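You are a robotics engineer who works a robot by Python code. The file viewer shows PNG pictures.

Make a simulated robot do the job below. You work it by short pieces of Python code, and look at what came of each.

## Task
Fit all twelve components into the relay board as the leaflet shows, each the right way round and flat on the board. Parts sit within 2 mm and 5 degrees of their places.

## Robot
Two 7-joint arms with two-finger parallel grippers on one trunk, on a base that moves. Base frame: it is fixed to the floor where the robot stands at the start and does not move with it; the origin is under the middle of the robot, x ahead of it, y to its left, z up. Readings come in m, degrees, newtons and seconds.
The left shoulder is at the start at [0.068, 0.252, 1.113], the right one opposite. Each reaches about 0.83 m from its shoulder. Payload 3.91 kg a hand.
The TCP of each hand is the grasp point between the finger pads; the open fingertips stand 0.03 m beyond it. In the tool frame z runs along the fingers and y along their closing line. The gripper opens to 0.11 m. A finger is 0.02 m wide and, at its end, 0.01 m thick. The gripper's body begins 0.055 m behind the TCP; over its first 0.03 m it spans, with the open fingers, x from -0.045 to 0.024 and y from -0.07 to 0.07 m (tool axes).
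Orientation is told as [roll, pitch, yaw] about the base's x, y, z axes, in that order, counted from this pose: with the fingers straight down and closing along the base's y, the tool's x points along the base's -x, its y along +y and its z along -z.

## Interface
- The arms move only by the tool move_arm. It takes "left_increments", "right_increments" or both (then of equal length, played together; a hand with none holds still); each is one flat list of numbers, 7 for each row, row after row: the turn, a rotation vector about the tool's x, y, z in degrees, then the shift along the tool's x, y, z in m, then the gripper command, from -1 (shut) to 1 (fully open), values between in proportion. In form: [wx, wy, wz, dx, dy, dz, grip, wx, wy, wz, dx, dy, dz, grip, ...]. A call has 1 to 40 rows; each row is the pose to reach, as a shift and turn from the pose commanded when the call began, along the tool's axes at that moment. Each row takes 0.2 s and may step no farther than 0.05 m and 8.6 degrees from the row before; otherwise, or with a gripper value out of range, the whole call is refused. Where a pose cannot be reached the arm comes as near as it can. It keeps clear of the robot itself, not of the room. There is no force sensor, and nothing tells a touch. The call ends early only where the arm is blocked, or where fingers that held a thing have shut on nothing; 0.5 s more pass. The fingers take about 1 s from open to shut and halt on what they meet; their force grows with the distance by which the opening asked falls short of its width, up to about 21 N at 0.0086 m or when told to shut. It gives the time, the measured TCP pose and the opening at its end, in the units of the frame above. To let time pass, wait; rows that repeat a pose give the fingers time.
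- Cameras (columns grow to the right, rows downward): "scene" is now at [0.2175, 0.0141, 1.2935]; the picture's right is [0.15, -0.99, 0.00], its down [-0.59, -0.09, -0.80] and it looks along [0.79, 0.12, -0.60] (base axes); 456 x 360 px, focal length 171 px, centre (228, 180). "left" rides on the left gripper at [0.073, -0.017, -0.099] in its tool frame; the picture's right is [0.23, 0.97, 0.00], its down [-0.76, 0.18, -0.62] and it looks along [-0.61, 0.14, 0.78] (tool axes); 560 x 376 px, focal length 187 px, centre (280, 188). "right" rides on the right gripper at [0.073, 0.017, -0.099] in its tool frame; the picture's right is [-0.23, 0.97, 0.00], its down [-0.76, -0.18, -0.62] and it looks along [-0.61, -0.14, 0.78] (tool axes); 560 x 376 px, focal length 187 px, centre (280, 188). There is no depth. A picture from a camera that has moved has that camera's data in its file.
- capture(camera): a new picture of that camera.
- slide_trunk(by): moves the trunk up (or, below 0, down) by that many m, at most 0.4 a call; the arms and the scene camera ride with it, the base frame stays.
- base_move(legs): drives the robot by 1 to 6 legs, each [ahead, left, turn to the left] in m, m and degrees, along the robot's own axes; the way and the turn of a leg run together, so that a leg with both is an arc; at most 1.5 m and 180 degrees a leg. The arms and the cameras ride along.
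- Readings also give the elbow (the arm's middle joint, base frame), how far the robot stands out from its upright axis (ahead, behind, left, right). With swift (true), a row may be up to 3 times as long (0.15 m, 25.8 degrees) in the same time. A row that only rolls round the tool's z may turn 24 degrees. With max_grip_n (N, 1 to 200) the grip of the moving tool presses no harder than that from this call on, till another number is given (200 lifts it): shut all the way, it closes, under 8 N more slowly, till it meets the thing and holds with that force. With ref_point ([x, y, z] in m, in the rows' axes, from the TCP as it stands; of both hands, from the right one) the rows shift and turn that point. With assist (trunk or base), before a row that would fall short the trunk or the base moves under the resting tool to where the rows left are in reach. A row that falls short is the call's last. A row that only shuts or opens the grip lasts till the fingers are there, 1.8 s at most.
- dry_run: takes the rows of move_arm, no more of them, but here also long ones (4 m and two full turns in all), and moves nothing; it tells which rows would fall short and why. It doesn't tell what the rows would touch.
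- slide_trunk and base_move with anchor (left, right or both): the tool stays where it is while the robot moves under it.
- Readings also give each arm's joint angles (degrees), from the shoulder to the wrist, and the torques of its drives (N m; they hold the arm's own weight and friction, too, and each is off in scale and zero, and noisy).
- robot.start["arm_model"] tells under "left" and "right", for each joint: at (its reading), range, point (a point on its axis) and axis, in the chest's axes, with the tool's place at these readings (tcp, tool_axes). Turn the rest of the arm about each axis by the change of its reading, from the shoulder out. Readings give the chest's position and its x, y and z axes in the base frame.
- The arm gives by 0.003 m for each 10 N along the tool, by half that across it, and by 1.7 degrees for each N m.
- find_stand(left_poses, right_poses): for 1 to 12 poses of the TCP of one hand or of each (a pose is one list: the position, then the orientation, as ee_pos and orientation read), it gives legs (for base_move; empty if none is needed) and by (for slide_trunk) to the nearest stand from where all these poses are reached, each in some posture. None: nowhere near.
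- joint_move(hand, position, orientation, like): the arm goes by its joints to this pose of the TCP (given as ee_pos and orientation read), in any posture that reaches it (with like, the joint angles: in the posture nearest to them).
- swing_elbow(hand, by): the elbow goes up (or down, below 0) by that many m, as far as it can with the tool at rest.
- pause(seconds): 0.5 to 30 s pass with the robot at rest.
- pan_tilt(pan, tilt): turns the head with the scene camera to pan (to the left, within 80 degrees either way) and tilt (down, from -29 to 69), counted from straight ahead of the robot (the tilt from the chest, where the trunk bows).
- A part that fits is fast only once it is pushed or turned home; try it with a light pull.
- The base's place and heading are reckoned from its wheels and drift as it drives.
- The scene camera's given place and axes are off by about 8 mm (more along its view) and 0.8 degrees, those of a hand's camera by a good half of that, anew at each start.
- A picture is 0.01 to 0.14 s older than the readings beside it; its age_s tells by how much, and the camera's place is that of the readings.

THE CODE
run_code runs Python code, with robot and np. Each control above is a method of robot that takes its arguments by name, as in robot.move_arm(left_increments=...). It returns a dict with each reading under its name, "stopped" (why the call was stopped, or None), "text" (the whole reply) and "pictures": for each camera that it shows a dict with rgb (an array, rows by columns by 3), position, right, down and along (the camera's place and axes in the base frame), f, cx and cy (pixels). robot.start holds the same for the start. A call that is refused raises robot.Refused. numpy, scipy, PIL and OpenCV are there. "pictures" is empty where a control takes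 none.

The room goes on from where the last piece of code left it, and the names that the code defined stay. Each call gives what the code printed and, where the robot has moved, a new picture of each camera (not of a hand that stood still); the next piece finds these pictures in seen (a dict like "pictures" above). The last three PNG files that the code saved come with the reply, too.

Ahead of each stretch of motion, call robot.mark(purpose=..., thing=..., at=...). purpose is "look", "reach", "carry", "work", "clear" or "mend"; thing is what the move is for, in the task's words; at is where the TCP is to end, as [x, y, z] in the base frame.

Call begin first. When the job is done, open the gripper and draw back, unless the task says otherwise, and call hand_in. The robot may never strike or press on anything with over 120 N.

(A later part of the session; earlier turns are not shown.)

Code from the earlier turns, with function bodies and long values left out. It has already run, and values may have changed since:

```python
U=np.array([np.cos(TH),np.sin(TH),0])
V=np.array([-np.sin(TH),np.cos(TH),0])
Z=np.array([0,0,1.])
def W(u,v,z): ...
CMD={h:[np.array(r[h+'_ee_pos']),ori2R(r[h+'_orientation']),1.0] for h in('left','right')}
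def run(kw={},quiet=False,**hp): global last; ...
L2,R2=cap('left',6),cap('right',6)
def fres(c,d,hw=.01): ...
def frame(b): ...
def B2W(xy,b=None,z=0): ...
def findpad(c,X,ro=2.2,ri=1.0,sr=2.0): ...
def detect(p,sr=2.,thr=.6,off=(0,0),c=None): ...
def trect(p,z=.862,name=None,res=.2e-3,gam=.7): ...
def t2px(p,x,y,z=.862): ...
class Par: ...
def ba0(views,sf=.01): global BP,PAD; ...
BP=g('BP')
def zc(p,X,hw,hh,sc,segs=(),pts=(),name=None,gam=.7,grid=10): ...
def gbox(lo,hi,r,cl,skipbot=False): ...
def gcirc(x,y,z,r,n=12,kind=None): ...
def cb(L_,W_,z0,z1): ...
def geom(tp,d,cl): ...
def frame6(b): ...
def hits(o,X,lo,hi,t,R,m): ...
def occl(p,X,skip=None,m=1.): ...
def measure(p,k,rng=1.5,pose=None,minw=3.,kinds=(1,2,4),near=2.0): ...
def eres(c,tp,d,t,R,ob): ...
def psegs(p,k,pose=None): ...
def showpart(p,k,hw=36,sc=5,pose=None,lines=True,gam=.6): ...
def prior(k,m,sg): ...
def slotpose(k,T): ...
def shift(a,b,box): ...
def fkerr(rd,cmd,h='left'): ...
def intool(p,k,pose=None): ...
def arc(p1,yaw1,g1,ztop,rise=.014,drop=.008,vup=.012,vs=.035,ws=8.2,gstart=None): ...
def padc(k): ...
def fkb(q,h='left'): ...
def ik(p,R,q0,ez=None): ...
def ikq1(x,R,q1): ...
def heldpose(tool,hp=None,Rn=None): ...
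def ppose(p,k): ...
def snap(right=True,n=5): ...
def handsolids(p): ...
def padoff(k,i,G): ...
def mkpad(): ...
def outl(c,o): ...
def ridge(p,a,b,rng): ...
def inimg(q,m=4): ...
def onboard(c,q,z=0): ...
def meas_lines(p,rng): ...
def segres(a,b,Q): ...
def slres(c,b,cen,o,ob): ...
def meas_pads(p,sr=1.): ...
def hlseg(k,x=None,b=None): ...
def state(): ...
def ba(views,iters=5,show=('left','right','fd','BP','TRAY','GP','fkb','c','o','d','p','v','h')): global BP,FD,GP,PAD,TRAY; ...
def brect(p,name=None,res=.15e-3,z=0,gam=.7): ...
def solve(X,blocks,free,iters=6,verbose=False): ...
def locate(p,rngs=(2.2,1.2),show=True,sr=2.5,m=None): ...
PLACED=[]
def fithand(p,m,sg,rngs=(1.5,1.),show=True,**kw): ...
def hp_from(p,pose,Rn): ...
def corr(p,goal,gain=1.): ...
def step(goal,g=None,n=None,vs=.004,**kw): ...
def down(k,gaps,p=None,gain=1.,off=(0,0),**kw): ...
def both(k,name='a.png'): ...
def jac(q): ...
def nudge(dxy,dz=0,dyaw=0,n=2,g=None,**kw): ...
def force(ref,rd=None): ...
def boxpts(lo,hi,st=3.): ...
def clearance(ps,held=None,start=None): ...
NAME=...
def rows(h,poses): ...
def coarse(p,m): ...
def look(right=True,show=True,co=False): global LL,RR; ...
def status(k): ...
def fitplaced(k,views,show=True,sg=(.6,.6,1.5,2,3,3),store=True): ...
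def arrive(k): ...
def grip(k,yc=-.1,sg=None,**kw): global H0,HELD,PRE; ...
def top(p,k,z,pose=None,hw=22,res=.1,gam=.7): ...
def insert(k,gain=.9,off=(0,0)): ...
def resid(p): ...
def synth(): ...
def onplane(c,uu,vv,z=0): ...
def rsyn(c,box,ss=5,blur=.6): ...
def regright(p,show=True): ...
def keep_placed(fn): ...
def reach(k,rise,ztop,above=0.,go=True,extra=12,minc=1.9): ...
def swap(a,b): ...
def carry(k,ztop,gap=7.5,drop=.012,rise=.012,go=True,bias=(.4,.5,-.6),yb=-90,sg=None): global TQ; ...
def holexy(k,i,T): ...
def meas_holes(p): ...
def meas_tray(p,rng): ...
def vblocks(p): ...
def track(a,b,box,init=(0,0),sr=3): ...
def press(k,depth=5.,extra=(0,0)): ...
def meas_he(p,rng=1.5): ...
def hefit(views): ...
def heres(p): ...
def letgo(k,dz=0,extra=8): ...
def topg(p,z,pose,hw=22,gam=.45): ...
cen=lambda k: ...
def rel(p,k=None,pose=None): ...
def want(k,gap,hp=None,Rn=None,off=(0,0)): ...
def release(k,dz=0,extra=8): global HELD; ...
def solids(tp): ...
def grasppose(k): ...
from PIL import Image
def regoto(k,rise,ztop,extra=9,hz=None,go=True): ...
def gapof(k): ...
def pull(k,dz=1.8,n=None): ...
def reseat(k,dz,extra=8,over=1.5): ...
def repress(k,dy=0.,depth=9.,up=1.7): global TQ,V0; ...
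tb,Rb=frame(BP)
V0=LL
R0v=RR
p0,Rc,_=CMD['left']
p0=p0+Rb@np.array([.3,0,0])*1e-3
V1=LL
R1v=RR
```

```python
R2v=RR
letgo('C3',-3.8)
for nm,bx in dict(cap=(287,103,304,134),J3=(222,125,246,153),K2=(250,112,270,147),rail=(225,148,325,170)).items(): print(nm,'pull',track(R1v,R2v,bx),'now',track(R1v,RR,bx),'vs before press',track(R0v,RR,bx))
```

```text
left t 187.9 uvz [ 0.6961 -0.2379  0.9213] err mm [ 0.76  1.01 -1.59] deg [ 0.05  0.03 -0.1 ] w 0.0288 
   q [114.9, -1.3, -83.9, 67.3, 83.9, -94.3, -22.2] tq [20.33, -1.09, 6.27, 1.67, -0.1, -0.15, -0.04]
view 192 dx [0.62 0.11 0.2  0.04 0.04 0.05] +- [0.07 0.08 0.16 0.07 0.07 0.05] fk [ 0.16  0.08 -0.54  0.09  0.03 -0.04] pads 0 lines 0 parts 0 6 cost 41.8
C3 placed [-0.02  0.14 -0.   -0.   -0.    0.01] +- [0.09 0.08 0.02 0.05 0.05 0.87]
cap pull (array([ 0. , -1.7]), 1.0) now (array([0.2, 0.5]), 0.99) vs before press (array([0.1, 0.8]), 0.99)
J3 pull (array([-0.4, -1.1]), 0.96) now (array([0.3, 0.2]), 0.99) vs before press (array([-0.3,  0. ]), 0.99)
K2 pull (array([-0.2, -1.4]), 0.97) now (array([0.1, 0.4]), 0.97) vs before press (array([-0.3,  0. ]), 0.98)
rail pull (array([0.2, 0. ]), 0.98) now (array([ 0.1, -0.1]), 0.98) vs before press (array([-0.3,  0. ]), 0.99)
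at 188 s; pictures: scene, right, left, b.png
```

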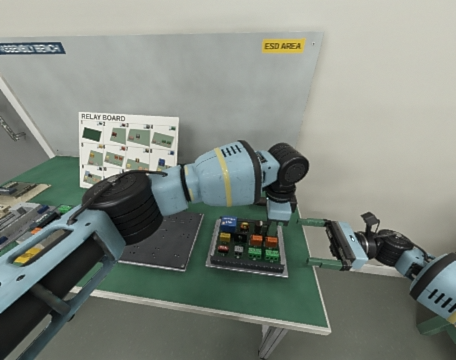

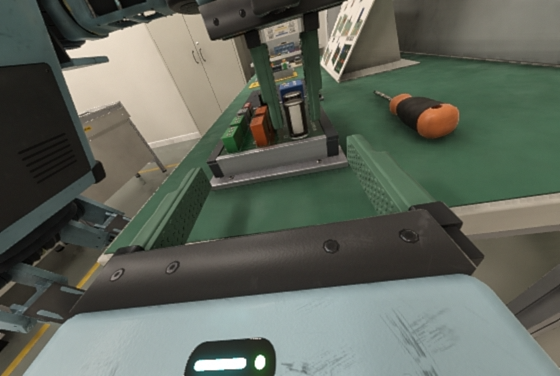

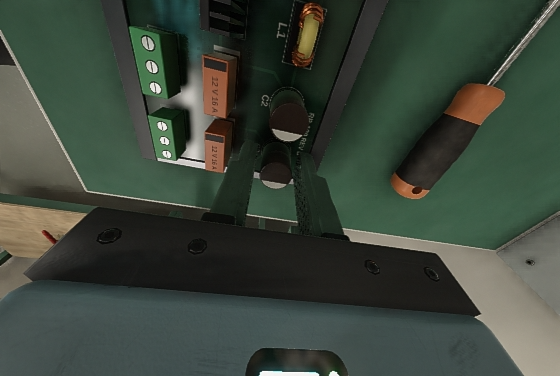

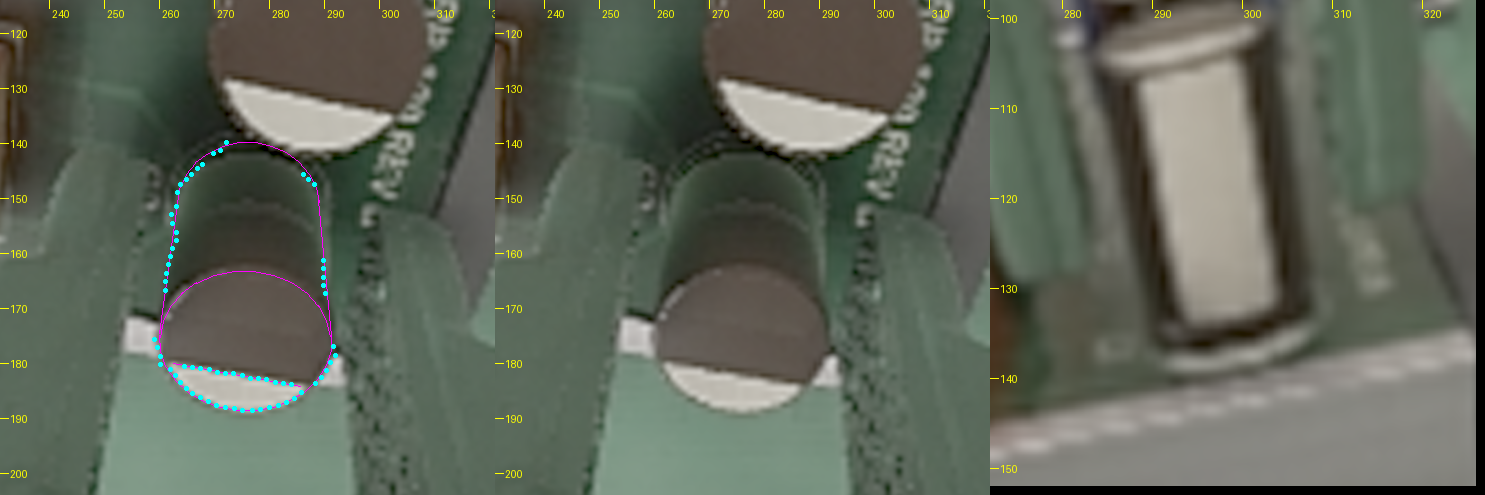

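```python
p0,Rc,g0=CMD['left'];pe=W(.668,-.195,1.015)
pl=[(p0+Z*.008,Rc,g0),(p0+Z*.022,Rc,g0),(p0+Z*.04,Rc,g0)]
for f,z,g in((.15,.06,-.1),(.45,.077,.4),(.8,.088,.8)): pl.append((np.r_[p0[:2]+(pe-p0)[:2]*f,p0[2]+z],Rc,g))
pl.append((pe,Rc,1.))
q0,Rq,gq=CMD['right'];dq=-V*.05+Z*.05-U*.01
prr=[(q0+dq*f,Rq,gq) for f in(.06,.2,.38,.58,.78,.93,1)]
print(clearance(pl));d=robot.dry_run(left_increments=rows('left',pl),right_increments=rows('right',prr));print(d['text'])
if 'every row is' in d['text'] and 'short' not in d['text']:
    robot.mark(purpose='clear',thing='relay board',at=[float(x) for x in pe]);run(left=pl,right=prr)
    look(co=True)
    for k in PLACED: fitplaced(k,[LL],sg=(.6,.6,1.,2,1,1),store=False)
    for p_,nm,bx in((LL,'a.png',(170,0,390,200)),(RR,'b.png',(200,80,350,200))):
        im=Image.fromarray((255*(np.clip(p_['img'],0,255)/255)**.7).astype(np.uint8)).crop(bx);s_=5 if nm=='a.png' else 8;im.resize((im.width*s_,im.height*s_),Image.LANCZOS).save(nm)
```

```text
clearance [('C3', 3.5), ('K2', 10.5), ('rail', 13.4), ('C2', 17.1)]
3.456433985937995
every row is in reach
left t 189.7 uvz [ 0.6684 -0.1938  1.0163] err mm [0.36 1.18 1.3 ] deg [-0.15 -0.36  0.  ] w 0.1095 
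   q [121.5, 7.4, -77.8, 81.0, 90.4, -102.7, -16.6] tq [18.67, -0.43, 7.06, 0.95, 0.01, -0.15, -0.08]
right t 189.7 uvz [ 0.6608 -0.3995  0.9442] err mm [ 0.83  0.52 -0.8 ] deg [-0.1 -0.   0.1] w 0.1101 
   q [75.8, 57.5, -58.1, 88.6, -18.6, 64.9, -96.9] tq [13.05, 6.03, 7.92, 3.11, 0.91, 0.23, 0.09]
view 194 dx [ 1.1   1.22  0.36 -0.12 -0.32 -0.05] +- [0.18 0.18 0.18 0.08 0.08 0.04] fk [ 0.28  1.31  0.39 -0.1  -0.34 -0.05] pads 0 lines 0 parts 0 10 cost 33.9
F1 placed [ 0.3 -0.1  0.   0.   0.  -0.3] +- [0.6 0.6 1.  1.  1.  2. ]
J1 placed [ 0.01  0.06  0.07  0.34  0.26 -0.26] +- [0.18 0.18 0.82 0.5  0.54 0.65]
J2 placed [-0.08 -0.14  0.22  0.54  0.07 -0.33] +- [0.3  0.2  0.74 0.57 0.64 0.5 ]
J3 placed [ 0.32 -0.07 -0.22  0.25  0.25 -0.68] +- [0.39 0.25 0.71 0.73 0.7  0.6 ]
C1 placed [-0.09 -0.09  0.6  -0.03  0.03 -0.14] +- [0.3  0.29 0.9  0.88 0.88 0.5 ]
K1 placed [ 0.09  0.04  0.36  0.31  0.2  -0.11] +- [0.41 0.31 0.8  0.76 0.8  0.76]
K2 placed [ 0.03 -0.12  0.44  0.21 -0.23 -0.96] +- [0.48 0.31 0.82 0.76 0.85 0.85]
L1 placed [0.3 0.1 0.  0.  0.  0. ] +- [0.6 0.6 1.  1.  1.  2. ]
T1 placed [-0.05  0.15  0.95  0.55  0.27 -0.35] +- [0.32 0.1  0.39 0.22 0.63 0.19]
U1 placed [ 0.09  0.03  0.13  0.21 -0.43 -0.14] +- [0.17 0.44 0.85 0.68 0.39 0.47]
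C2 placed [-0.68 -0.25  0.14 -0.55  1.01 -0.21] +- [0.28 0.23 0.82 0.51 0.48 1.73]
C3 placed [-0.14 -0.37 -0.06 -0.71  0.31 -0.05] +- [0.4  0.25 0.74 0.57 0.68 1.83]
at 190 s; pictures: scene, right, left, a.png, b.png
```

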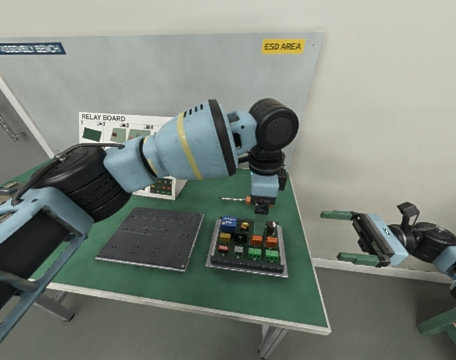

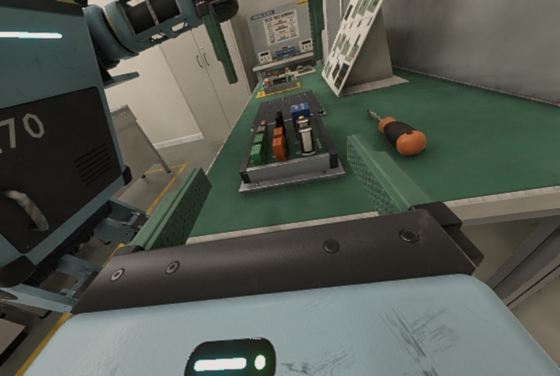

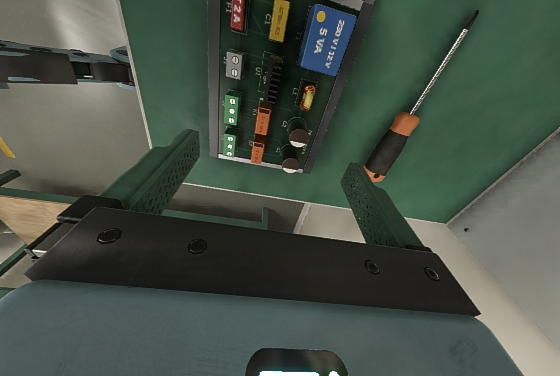

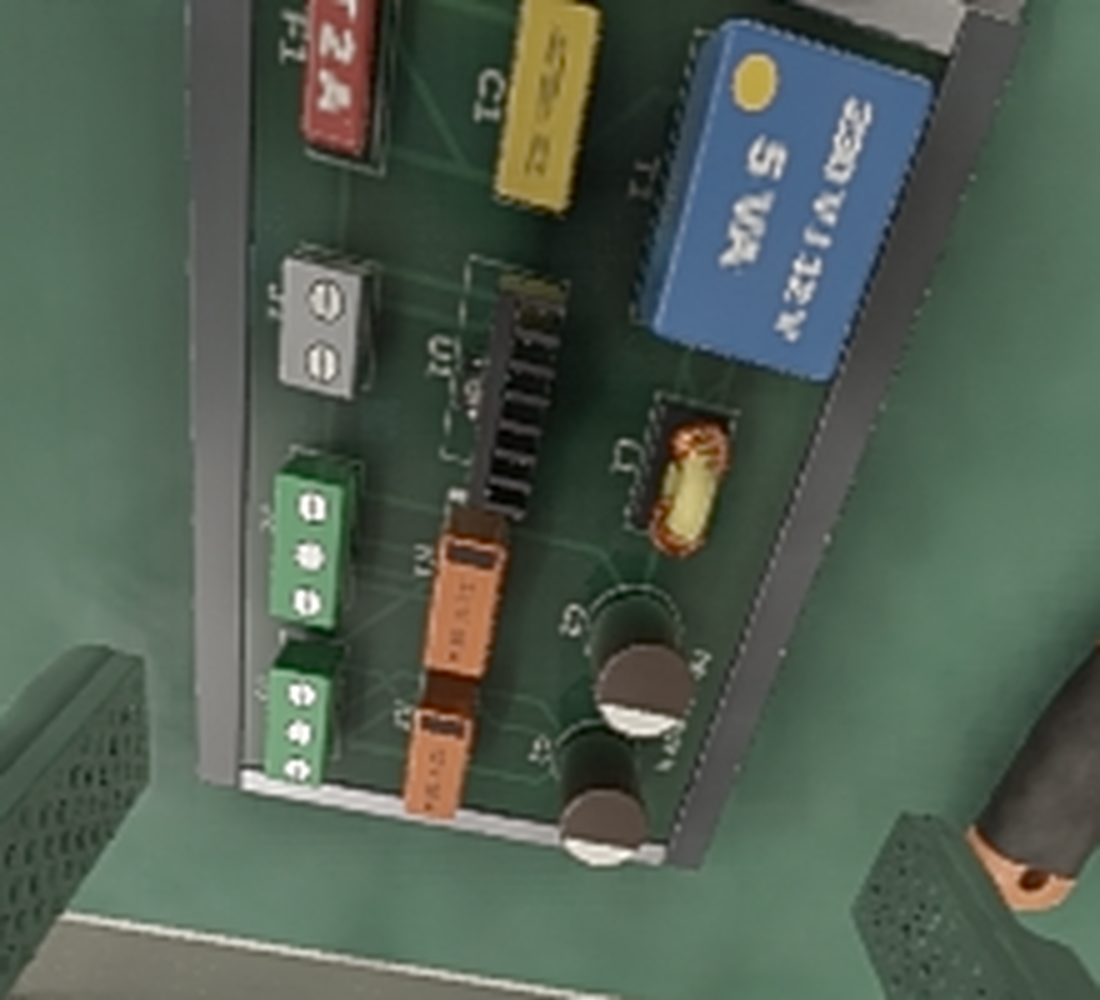

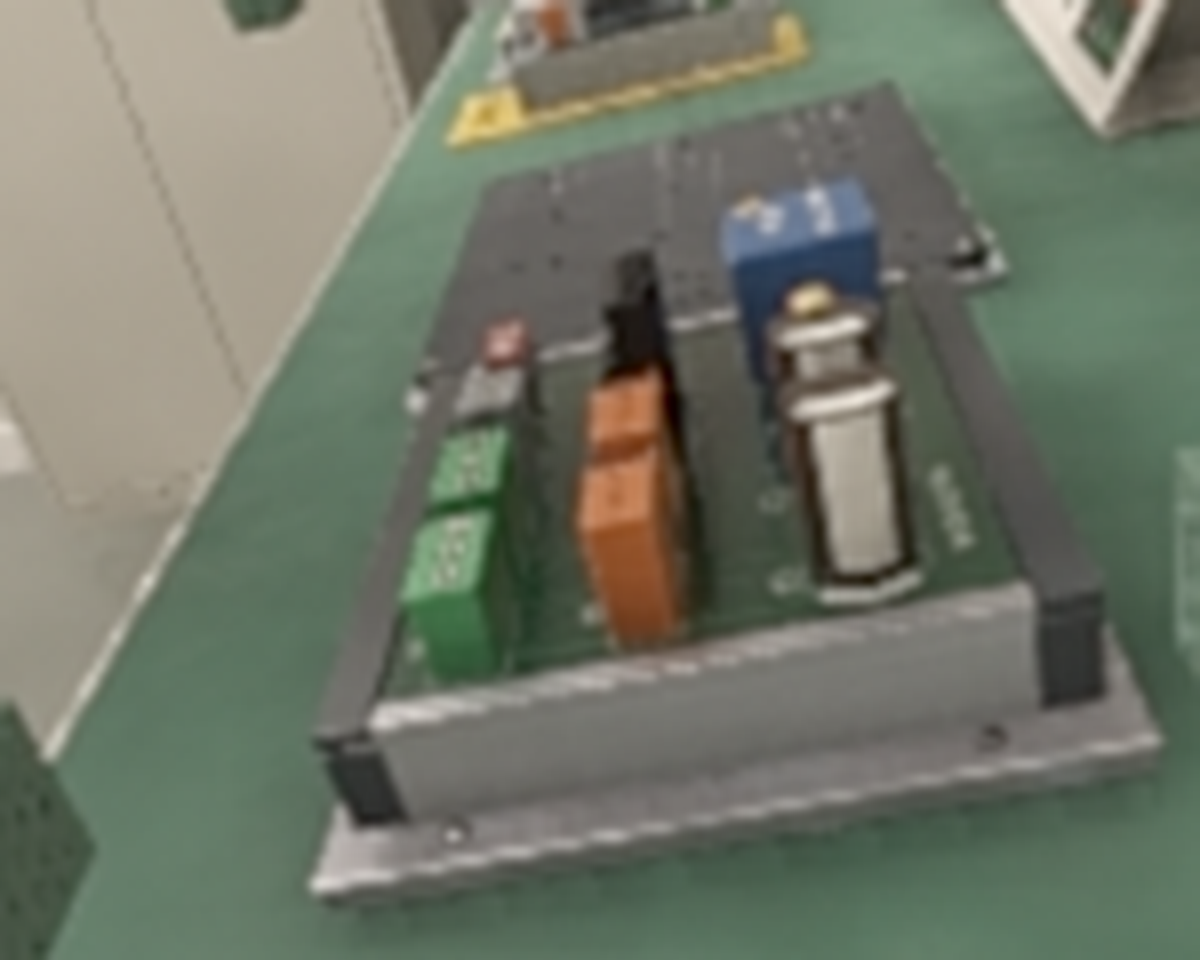

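```python
ims=[robot.capture(camera='scene')['pictures']['scene']['rgb'].astype(float) for _ in range(6)]
a=(255*(np.mean(ims,0)/255)**.7).astype(np.uint8);A_=Image.fromarray(a).crop((200,208,295,283)).resize((855,675),Image.LANCZOS)
B_=Image.fromarray((255*(np.clip(L2['img'],0,255)/255)**.7).astype(np.uint8)).crop((130,0,360,80)).rotate(180).resize((1380,480),Image.LANCZOS)
A_.save('a.png');B_.save('b.png')
```

```text
at 190 s; pictures: a.png, b.png
```

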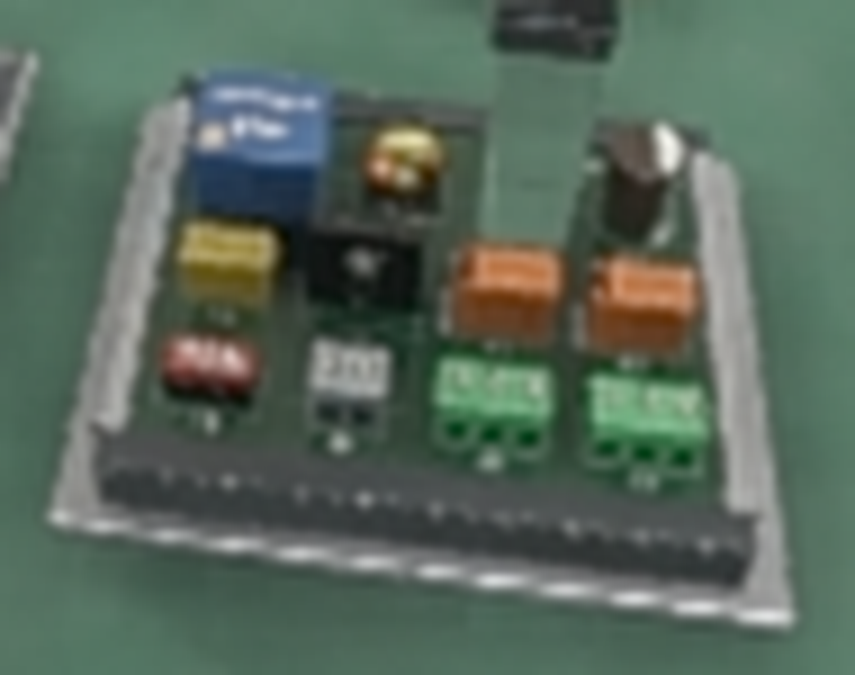

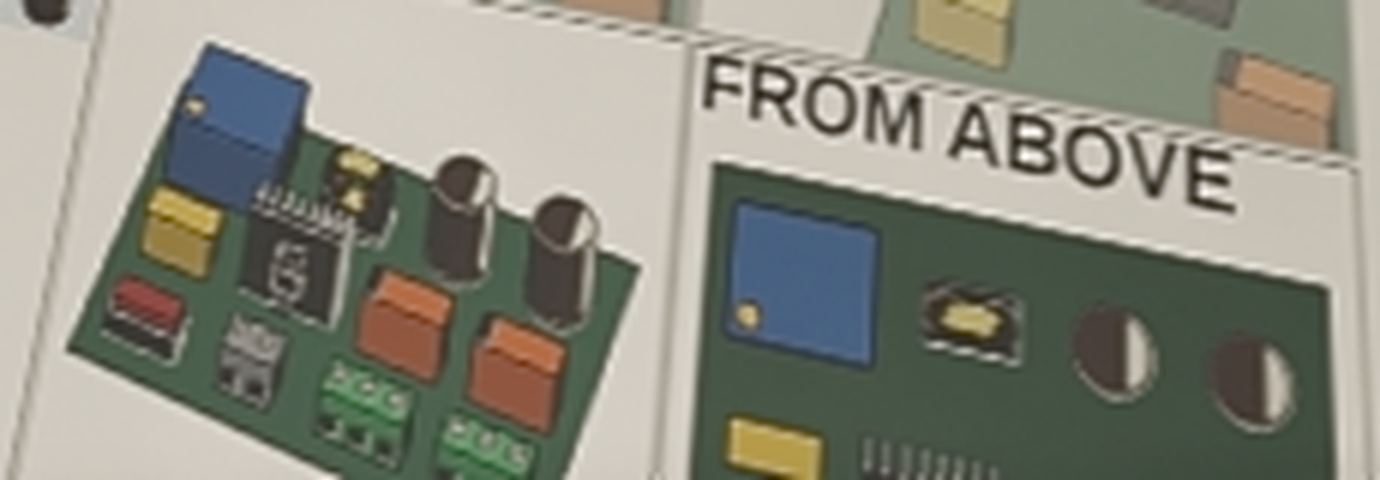

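Request:
hand_in()

```text
Handed in.
```

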